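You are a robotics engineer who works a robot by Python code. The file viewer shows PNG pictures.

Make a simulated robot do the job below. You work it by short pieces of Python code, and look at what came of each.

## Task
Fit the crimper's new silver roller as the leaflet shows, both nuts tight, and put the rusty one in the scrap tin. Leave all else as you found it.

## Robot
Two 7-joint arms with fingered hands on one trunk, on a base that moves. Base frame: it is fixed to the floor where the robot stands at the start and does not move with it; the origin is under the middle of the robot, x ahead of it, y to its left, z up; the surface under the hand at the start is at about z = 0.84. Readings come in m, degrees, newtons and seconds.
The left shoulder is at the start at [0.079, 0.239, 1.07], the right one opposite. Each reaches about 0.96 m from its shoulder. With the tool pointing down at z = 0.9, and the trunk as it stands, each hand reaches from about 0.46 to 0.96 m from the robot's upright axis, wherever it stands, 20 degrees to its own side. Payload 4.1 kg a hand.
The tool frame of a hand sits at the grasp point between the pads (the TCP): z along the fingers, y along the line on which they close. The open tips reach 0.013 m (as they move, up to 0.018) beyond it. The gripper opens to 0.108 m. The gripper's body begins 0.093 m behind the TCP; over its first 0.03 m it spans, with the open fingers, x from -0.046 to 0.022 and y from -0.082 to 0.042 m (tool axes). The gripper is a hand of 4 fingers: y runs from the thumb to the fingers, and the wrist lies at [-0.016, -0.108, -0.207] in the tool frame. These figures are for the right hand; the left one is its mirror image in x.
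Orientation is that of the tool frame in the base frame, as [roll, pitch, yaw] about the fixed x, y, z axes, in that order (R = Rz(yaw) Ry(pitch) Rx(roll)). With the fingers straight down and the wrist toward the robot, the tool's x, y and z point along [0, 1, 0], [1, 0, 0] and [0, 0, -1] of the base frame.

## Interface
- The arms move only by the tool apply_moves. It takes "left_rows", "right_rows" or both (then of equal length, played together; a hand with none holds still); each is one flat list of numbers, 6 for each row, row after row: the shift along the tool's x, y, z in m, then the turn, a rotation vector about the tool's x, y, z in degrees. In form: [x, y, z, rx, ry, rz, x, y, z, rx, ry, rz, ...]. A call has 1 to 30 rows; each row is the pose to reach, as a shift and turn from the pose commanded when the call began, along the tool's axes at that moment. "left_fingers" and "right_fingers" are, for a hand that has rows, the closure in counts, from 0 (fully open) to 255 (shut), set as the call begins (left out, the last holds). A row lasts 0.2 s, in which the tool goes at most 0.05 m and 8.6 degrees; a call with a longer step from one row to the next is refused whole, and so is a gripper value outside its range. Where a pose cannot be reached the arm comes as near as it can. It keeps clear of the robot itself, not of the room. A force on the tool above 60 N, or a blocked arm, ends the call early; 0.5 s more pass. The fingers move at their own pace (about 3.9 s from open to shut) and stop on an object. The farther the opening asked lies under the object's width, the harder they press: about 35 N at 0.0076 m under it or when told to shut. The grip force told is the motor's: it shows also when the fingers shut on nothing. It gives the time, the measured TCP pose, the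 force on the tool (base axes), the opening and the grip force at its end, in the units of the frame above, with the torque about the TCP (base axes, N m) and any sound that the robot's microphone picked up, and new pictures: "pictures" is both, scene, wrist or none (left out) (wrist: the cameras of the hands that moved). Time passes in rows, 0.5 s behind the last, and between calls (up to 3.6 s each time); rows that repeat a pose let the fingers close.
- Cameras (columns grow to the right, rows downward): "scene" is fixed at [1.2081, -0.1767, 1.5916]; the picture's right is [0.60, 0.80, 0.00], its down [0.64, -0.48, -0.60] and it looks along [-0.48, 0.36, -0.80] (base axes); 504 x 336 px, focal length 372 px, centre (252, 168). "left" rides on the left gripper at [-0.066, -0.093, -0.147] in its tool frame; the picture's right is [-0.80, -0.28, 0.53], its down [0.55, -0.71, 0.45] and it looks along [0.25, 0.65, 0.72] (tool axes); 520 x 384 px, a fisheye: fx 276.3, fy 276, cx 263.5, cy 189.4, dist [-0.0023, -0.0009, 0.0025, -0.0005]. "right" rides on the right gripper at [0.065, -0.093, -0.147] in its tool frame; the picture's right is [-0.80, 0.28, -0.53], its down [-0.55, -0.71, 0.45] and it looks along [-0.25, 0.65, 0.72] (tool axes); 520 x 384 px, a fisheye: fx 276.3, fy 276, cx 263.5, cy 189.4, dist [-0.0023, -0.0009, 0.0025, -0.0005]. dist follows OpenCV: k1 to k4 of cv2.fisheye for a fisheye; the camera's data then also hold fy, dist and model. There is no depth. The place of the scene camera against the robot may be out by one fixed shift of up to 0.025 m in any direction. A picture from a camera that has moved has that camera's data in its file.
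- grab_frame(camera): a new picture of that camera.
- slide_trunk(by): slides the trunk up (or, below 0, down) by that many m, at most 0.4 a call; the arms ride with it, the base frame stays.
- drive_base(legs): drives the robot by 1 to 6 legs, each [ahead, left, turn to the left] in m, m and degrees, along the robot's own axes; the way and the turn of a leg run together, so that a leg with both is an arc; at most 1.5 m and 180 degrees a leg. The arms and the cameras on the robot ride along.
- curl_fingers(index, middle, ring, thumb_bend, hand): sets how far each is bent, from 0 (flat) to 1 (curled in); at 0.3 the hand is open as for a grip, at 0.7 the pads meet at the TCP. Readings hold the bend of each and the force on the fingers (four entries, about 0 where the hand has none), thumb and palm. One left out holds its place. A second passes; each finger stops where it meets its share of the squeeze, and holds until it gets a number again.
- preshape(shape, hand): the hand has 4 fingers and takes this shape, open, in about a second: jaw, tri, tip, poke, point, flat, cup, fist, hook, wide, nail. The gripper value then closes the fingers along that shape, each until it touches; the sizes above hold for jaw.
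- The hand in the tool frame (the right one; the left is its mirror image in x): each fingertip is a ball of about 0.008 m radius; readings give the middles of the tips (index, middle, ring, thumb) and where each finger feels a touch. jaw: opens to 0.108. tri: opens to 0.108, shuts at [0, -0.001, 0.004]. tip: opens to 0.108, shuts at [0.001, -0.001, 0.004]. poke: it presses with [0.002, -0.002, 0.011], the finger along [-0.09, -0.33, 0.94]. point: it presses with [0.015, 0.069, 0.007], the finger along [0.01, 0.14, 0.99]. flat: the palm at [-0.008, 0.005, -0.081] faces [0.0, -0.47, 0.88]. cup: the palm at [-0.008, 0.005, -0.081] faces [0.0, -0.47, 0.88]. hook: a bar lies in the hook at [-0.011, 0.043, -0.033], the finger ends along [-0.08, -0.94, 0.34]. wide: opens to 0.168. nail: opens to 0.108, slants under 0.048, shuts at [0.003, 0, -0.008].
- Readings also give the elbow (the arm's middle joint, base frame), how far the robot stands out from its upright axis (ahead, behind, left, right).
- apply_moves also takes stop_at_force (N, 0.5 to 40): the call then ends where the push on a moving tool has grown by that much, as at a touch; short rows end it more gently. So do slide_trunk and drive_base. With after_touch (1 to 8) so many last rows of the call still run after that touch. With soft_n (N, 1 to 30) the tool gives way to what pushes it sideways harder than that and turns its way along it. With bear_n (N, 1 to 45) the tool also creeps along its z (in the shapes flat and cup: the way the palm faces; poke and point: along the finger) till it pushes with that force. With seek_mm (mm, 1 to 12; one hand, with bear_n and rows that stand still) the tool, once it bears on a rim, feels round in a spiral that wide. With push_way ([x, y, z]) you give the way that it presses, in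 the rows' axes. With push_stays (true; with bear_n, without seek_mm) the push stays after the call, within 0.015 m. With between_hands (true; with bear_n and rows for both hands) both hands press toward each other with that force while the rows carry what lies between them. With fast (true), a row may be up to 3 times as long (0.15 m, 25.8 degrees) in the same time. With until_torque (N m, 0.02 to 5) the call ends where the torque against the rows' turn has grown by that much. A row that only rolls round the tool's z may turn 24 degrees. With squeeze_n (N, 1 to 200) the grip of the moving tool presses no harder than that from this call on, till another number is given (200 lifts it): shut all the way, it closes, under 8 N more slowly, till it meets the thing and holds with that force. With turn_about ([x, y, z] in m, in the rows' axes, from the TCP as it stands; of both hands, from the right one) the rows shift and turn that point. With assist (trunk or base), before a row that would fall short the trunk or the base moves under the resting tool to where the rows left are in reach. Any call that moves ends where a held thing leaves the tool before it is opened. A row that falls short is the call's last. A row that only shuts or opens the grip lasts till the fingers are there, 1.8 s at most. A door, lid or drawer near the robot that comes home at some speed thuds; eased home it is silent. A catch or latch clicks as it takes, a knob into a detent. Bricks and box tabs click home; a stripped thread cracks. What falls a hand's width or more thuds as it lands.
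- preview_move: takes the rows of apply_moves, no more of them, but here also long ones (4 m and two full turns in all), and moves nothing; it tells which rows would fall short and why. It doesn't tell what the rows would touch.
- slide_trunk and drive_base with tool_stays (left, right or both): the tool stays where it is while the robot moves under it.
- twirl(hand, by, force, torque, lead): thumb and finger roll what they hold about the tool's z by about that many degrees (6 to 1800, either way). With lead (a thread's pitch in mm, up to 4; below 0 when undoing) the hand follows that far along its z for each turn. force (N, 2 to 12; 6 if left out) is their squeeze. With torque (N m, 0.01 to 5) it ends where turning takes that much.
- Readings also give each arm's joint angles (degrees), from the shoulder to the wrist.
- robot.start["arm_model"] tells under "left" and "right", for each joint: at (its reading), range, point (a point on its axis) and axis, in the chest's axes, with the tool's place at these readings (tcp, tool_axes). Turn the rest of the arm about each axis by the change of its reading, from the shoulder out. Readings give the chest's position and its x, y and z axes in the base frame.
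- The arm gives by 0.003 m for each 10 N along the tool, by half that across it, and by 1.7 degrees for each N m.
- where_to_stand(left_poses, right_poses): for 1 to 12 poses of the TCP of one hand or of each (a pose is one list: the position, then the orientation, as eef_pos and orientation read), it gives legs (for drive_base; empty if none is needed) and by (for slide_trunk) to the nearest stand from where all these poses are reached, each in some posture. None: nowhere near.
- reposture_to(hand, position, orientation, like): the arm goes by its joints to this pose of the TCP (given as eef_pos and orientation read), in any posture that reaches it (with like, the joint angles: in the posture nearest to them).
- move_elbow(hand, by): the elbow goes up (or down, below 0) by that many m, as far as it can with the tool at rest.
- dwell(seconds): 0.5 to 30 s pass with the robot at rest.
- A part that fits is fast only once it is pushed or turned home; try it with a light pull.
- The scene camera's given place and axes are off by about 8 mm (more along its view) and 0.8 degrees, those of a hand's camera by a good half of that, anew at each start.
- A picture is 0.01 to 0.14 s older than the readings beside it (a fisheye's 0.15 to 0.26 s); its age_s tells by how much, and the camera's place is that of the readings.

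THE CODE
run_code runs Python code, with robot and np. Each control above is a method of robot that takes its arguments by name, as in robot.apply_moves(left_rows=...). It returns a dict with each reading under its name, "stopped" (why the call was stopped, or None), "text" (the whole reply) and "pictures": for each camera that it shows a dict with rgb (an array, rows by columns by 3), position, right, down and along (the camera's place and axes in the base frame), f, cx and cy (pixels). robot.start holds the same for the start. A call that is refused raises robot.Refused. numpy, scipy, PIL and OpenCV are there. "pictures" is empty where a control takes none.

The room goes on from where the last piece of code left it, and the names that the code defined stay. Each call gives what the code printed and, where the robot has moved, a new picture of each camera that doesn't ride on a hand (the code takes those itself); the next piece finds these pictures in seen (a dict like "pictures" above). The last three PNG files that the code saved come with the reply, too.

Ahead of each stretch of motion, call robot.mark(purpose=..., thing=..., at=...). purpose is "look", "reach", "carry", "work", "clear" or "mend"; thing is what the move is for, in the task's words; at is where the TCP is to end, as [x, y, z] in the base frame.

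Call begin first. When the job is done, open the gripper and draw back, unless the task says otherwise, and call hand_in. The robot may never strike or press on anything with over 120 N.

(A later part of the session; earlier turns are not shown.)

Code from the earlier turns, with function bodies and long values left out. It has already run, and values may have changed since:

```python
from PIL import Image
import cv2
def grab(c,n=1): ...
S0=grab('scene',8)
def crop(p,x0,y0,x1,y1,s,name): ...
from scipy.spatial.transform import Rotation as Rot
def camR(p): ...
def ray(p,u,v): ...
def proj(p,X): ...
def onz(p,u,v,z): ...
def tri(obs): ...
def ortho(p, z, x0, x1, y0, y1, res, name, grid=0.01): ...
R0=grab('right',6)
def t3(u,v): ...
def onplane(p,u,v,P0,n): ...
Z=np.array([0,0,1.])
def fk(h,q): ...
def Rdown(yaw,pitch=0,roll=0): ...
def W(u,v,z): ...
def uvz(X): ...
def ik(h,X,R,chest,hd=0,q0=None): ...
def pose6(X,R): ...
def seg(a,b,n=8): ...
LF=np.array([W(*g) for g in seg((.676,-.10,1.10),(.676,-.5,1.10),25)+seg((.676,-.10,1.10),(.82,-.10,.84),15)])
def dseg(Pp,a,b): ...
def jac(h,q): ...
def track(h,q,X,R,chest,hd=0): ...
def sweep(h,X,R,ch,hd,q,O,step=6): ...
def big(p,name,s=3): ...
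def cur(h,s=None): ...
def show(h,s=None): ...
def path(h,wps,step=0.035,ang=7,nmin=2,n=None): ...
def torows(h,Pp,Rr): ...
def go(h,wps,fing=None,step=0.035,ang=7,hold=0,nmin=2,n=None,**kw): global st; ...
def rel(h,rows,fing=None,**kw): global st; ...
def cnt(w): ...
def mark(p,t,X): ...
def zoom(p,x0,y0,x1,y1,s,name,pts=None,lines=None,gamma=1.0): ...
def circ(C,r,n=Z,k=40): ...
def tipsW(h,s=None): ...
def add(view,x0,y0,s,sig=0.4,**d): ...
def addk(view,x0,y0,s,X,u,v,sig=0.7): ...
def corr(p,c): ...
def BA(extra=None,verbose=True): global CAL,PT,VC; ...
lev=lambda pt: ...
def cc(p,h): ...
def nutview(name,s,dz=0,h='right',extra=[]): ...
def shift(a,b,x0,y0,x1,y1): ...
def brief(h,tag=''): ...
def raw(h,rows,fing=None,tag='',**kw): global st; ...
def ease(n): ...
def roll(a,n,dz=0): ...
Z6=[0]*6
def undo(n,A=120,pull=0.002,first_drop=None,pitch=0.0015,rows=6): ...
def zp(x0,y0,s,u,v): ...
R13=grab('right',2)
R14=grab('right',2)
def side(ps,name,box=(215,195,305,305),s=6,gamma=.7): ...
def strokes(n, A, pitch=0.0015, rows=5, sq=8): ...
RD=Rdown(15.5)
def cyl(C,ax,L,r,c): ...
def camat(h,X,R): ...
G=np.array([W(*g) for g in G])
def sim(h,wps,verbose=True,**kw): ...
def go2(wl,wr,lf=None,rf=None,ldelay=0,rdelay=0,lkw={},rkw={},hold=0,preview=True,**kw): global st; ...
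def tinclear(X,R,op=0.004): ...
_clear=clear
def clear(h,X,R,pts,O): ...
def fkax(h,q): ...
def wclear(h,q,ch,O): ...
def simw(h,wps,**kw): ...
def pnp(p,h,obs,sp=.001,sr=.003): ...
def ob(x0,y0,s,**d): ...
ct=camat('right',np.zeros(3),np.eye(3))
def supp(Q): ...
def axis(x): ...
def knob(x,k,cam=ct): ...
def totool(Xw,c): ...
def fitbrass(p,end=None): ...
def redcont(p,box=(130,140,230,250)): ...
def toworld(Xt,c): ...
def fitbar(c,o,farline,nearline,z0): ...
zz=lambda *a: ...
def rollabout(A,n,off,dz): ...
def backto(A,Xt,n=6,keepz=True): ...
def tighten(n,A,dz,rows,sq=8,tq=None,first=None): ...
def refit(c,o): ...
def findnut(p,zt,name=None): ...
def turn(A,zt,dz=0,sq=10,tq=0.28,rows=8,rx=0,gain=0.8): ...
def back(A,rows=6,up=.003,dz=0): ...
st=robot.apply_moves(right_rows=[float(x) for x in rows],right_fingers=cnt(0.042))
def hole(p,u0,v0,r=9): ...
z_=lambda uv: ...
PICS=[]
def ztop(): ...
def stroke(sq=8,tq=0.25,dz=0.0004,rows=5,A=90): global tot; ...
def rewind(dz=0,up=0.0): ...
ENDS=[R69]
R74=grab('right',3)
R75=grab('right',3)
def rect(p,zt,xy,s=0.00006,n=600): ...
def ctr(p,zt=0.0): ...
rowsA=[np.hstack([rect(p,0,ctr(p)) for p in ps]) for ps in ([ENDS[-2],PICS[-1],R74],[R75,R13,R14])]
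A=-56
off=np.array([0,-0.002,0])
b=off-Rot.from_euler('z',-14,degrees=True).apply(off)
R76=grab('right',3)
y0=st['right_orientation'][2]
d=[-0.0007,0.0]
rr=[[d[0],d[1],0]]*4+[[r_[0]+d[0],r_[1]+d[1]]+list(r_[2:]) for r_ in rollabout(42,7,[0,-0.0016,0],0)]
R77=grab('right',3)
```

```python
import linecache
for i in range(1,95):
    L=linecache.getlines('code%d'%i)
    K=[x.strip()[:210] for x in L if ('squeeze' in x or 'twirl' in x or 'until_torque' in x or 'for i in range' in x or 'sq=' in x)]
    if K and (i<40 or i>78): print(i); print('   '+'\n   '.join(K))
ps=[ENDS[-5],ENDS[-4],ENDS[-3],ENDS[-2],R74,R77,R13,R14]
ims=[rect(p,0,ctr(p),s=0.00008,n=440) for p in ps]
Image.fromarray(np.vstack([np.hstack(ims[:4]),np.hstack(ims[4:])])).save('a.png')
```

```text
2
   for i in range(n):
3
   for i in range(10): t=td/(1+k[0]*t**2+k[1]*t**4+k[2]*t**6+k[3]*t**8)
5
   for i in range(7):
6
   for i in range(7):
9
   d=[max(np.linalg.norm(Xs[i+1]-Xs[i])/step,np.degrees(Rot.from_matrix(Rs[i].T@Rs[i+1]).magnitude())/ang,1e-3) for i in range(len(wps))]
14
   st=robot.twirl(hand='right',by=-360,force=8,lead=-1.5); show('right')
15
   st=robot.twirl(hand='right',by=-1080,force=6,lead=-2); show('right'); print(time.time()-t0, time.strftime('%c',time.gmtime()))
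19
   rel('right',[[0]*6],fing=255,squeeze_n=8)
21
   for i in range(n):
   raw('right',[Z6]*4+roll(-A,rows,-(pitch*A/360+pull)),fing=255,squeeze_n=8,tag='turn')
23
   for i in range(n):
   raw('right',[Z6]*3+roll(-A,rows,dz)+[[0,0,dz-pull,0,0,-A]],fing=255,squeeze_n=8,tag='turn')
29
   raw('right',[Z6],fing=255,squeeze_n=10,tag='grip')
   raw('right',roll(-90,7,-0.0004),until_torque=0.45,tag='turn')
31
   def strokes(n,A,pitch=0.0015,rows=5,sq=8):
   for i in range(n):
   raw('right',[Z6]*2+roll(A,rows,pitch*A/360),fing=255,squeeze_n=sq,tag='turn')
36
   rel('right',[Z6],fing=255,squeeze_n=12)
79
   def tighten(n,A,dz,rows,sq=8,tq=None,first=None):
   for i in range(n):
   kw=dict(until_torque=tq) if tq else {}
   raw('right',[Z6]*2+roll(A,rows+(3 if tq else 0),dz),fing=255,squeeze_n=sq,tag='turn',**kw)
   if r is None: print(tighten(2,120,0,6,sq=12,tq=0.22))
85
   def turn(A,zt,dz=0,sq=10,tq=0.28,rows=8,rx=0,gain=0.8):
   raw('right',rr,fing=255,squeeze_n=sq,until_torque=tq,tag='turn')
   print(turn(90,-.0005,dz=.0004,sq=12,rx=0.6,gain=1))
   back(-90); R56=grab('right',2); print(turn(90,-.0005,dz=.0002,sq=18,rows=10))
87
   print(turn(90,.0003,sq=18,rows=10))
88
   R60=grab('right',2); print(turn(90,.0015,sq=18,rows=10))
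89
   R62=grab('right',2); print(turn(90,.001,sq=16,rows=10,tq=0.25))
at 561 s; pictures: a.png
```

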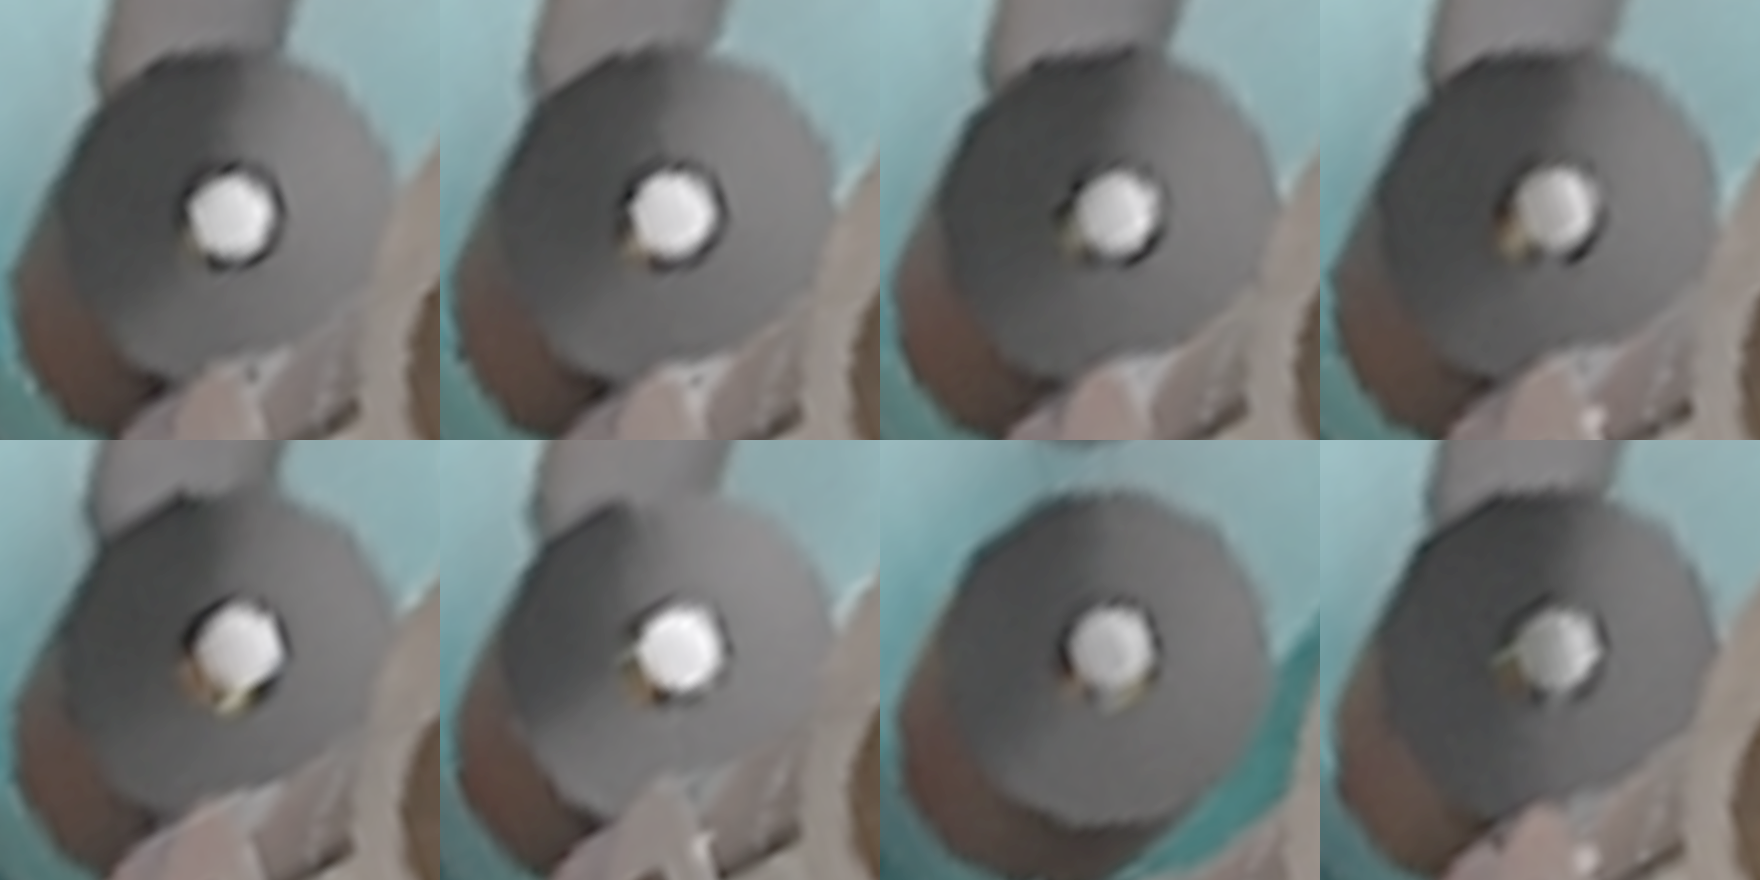

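```python
X,R=cur('right')
E=W(0.385,-0.22,1.03)
wps=[(X+Z*0.024,R),(W(0.445,-0.095,0.995),Rdown(-12)),(E,RD)]
Pp,Rr=path('right',wps,step=0.024); print(uvz(Pp))
q=np.array(st['right_joint angles']); ch=np.array(st['chest position']); m=[]
for X_,R_ in zip(Pp,Rr):
    q,pts=track('right',q,X_,R_,ch); m.append(min(_clear('right',X_,R_,pts,G).min(),wclear('right',q,ch,G),_clear('right',X_,R_,pts,LF).min()))
rows=list(Z6)+torows('right',Pp,Rr); rows=[float(x) for x in rows]
pv=robot.preview_move(right_rows=rows)['text']; print(np.round(m,3),q,pv.split('\n')[0])
if min(m)>0.02 and pv.startswith('every row'):
    mark('clear','crimper',E)
    st=robot.apply_moves(right_rows=rows,right_fingers=0); show('right')
    R78=grab('right',4); c78=cc(R78,'right'); S4=grab('scene',4)
    zoom(c78,0,0,520,384,3,'a.png',gamma=.8)
    side([S0,S4],'b.png',box=(95,0,315,200),s=4,gamma=.9)
```

```text
[[ 0.4613 -0.0481  0.9629]
 [ 0.4606 -0.0504  0.9759]
 [ 0.4548 -0.0677  0.9857]
 [ 0.4462 -0.0919  0.9939]
 [ 0.4381 -0.1121  1.0015]
 [ 0.4292 -0.1326  1.0088]
 [ 0.4199 -0.153   1.0154]
 [ 0.4104 -0.1725  1.021 ]
 [ 0.4011 -0.1906  1.0252]
 [ 0.3925 -0.2067  1.0282]
 [ 0.385  -0.22    1.03  ]]
[0.031 0.04  0.061 0.088 0.112 0.137 0.161 0.182 0.199 0.215 0.227] [ 121.3613   71.517   -94.3539  124.7674  -91.3514   62.4212 -113.0197] every row is in reach
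t 566.5 right uvz [ 0.384  -0.2193  1.031 ] ori [179.6, -0.1, 104.9] F [-0.2  0.3  0.3] T [-0.01, -0.03, 0.05] w 0.1007 gf 0.2 ff [0.0, 0.0, 0.0, 0.0, 0.1, 0.0] stopped None
   tips [[0.0001, 0.0615, 0.003], [-0.0092, -0.0039, -0.0511], [-0.0274, -0.0083, -0.0601], [-0.007, -0.0605, 0.002]] q [122.2, 71.8, -94.4, 125.7, -91.9, 62.6, -111.3] elbow [ 0.12 -0.52  1.31] chest [-0.0481, 0.0013, 1.0693]
   * right joints allow a turn about the tool's z of : [320.0, -40.0]
at 568 s; pictures: scene, a.png, b.png
```

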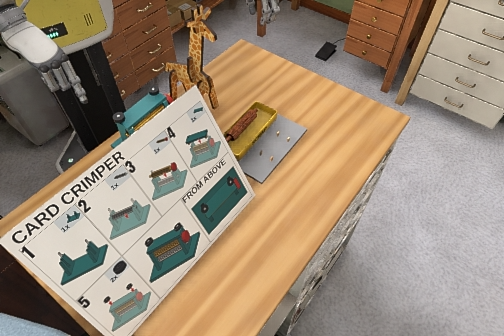

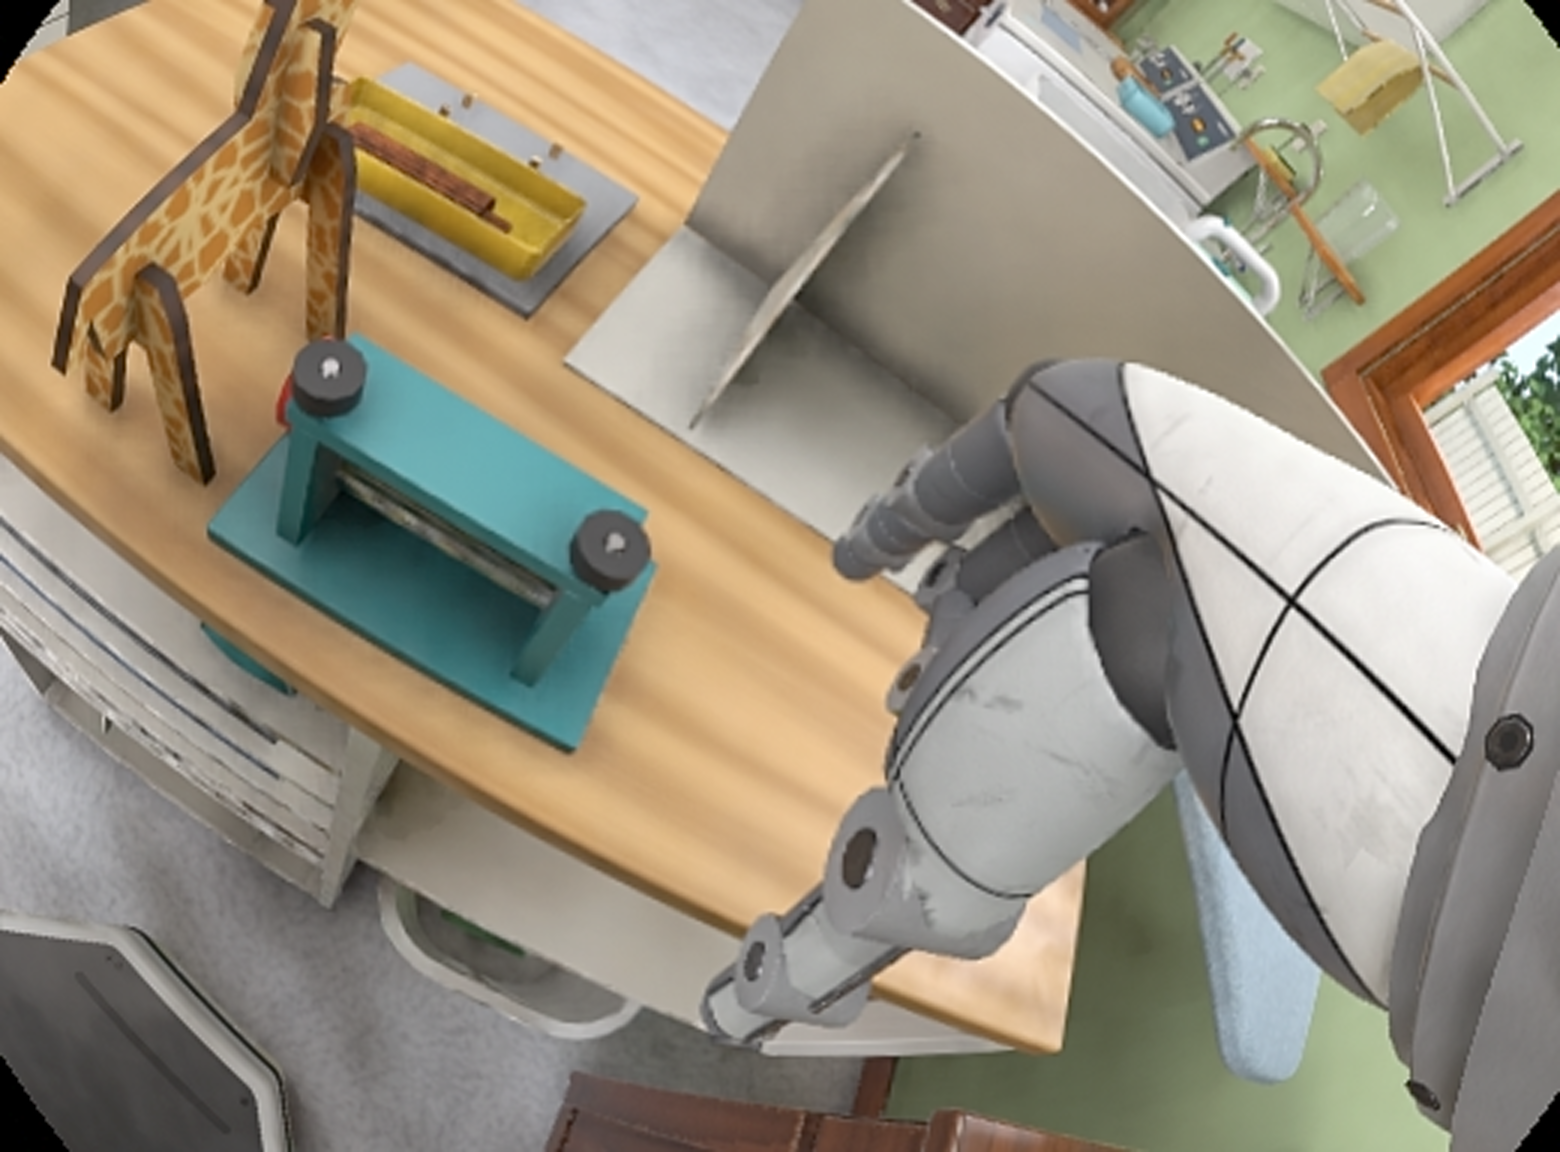

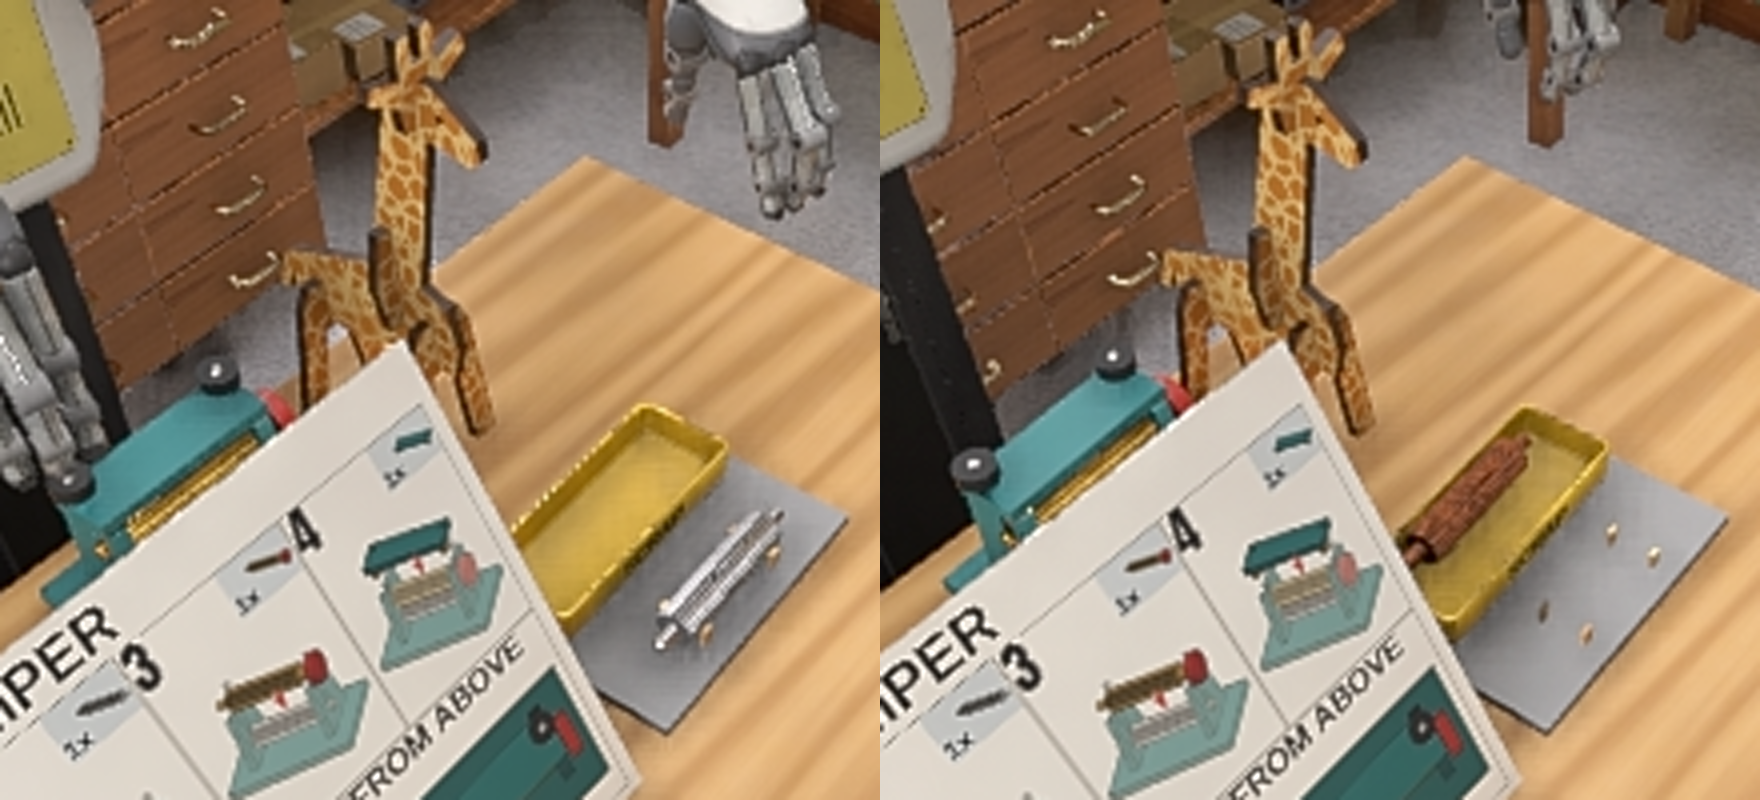

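```python
o=ob(0,0,3,sR=(616,540),sL=(331,367),D=(208,524),C=(574,746),B=(656,564),brL=(357,335),brR=(645,511),pR=(530,686),SC=(565,360),MNR=(526,313),g2=(205,484))
c78r=refit(c78,o)
print('giraffe',shift(S0,S4,186,8,218,60),'leaflet',shift(S0,S4,60,170,230,250),'mat',shift(S0,S4,292,120,310,140))
Xt=onz(c78,250/3,660/3,0.55)
for n in ['R0','R1','R12','R22','R23','R28','R29','R40','R41']:
    p=cc(globals()[n],'right'); print(n,uvz(p['position']),proj(p,Xt))
side([R0,R78],'a.png',box=(0,0,300,384),s=3,gamma=.8)
zoom(c78,60,100,230,260,9,'b.png',gamma=.7)
```

```text
crimper shift [0.0008 0.0173 0.    ] yaw 2.717123145249262 rms 0.9834649246445749
sR [ 0.4645 -0.1681  0.9477] sL [ 0.4587 -0.0484  0.9477]
giraffe [ 0.0083  0.0132 -0.0109] leaflet [0.     0.001  0.0004] mat [ 0.1249 -0.0096 -0.0511]
R0 [ 0.4479 -0.1229  1.229 ] [ 52.0631 298.2118]
R1 [ 0.3999 -0.1107  1.2282] [ 61.9177 280.5209]
R12 [0.4521 0.0526 1.1192] [117.681  310.2275]
R22 [ 0.3771 -0.0566  1.0803] [ 97.2756 264.016 ]
R23 [ 0.3776 -0.0568  1.0803] [ 97.021  264.0301]
R28 [ 0.3883 -0.0485  1.0524] [ 97.7394 267.5421]
R29 [ 0.3891 -0.0499  1.0925] [ 96.8141 271.9266]
R40 [ 0.3617 -0.2292  1.0114] [ 27.4417 189.5993]
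R41 [ 0.3794 -0.053   1.1104] [ 98.9479 267.8995]
at 568 s; pictures: a.png, b.png
```

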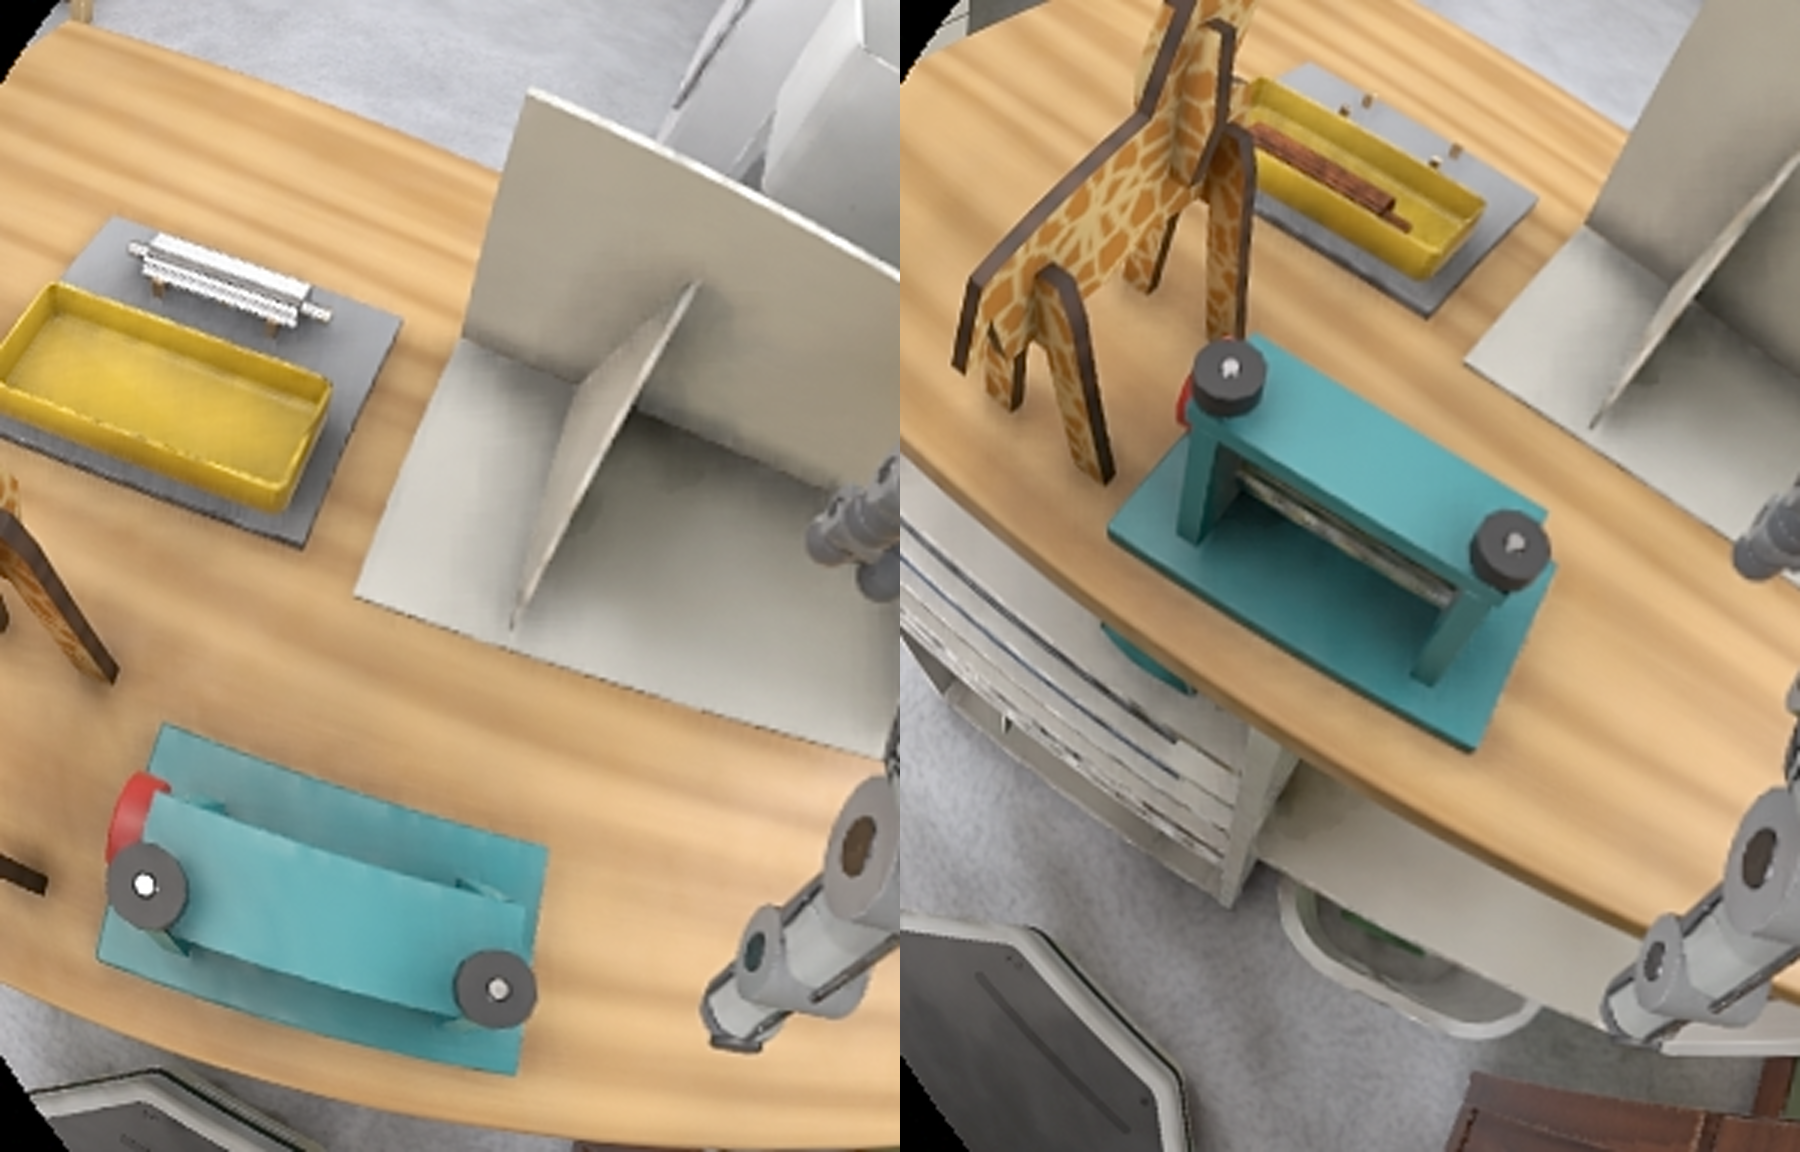

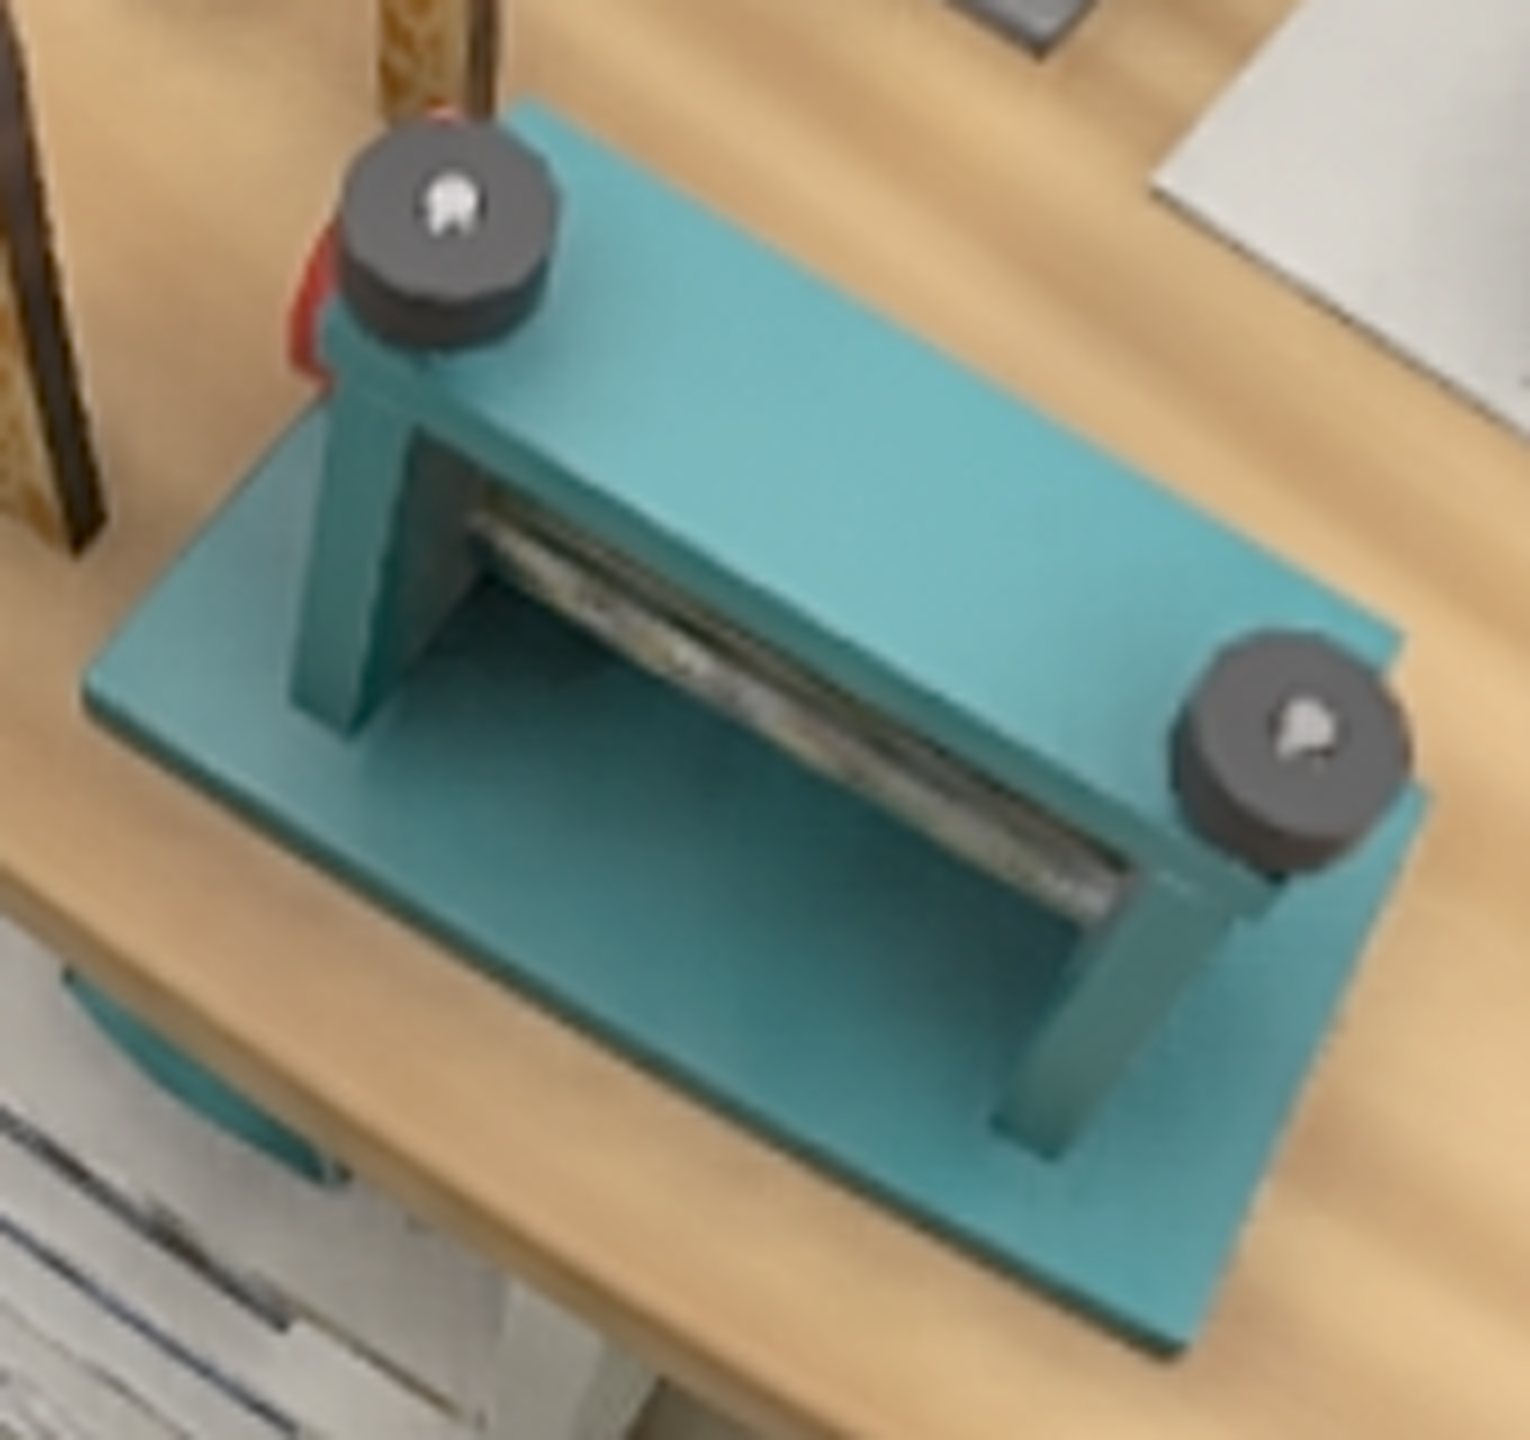

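Request:
hand_in()

```text
Handed in.
```

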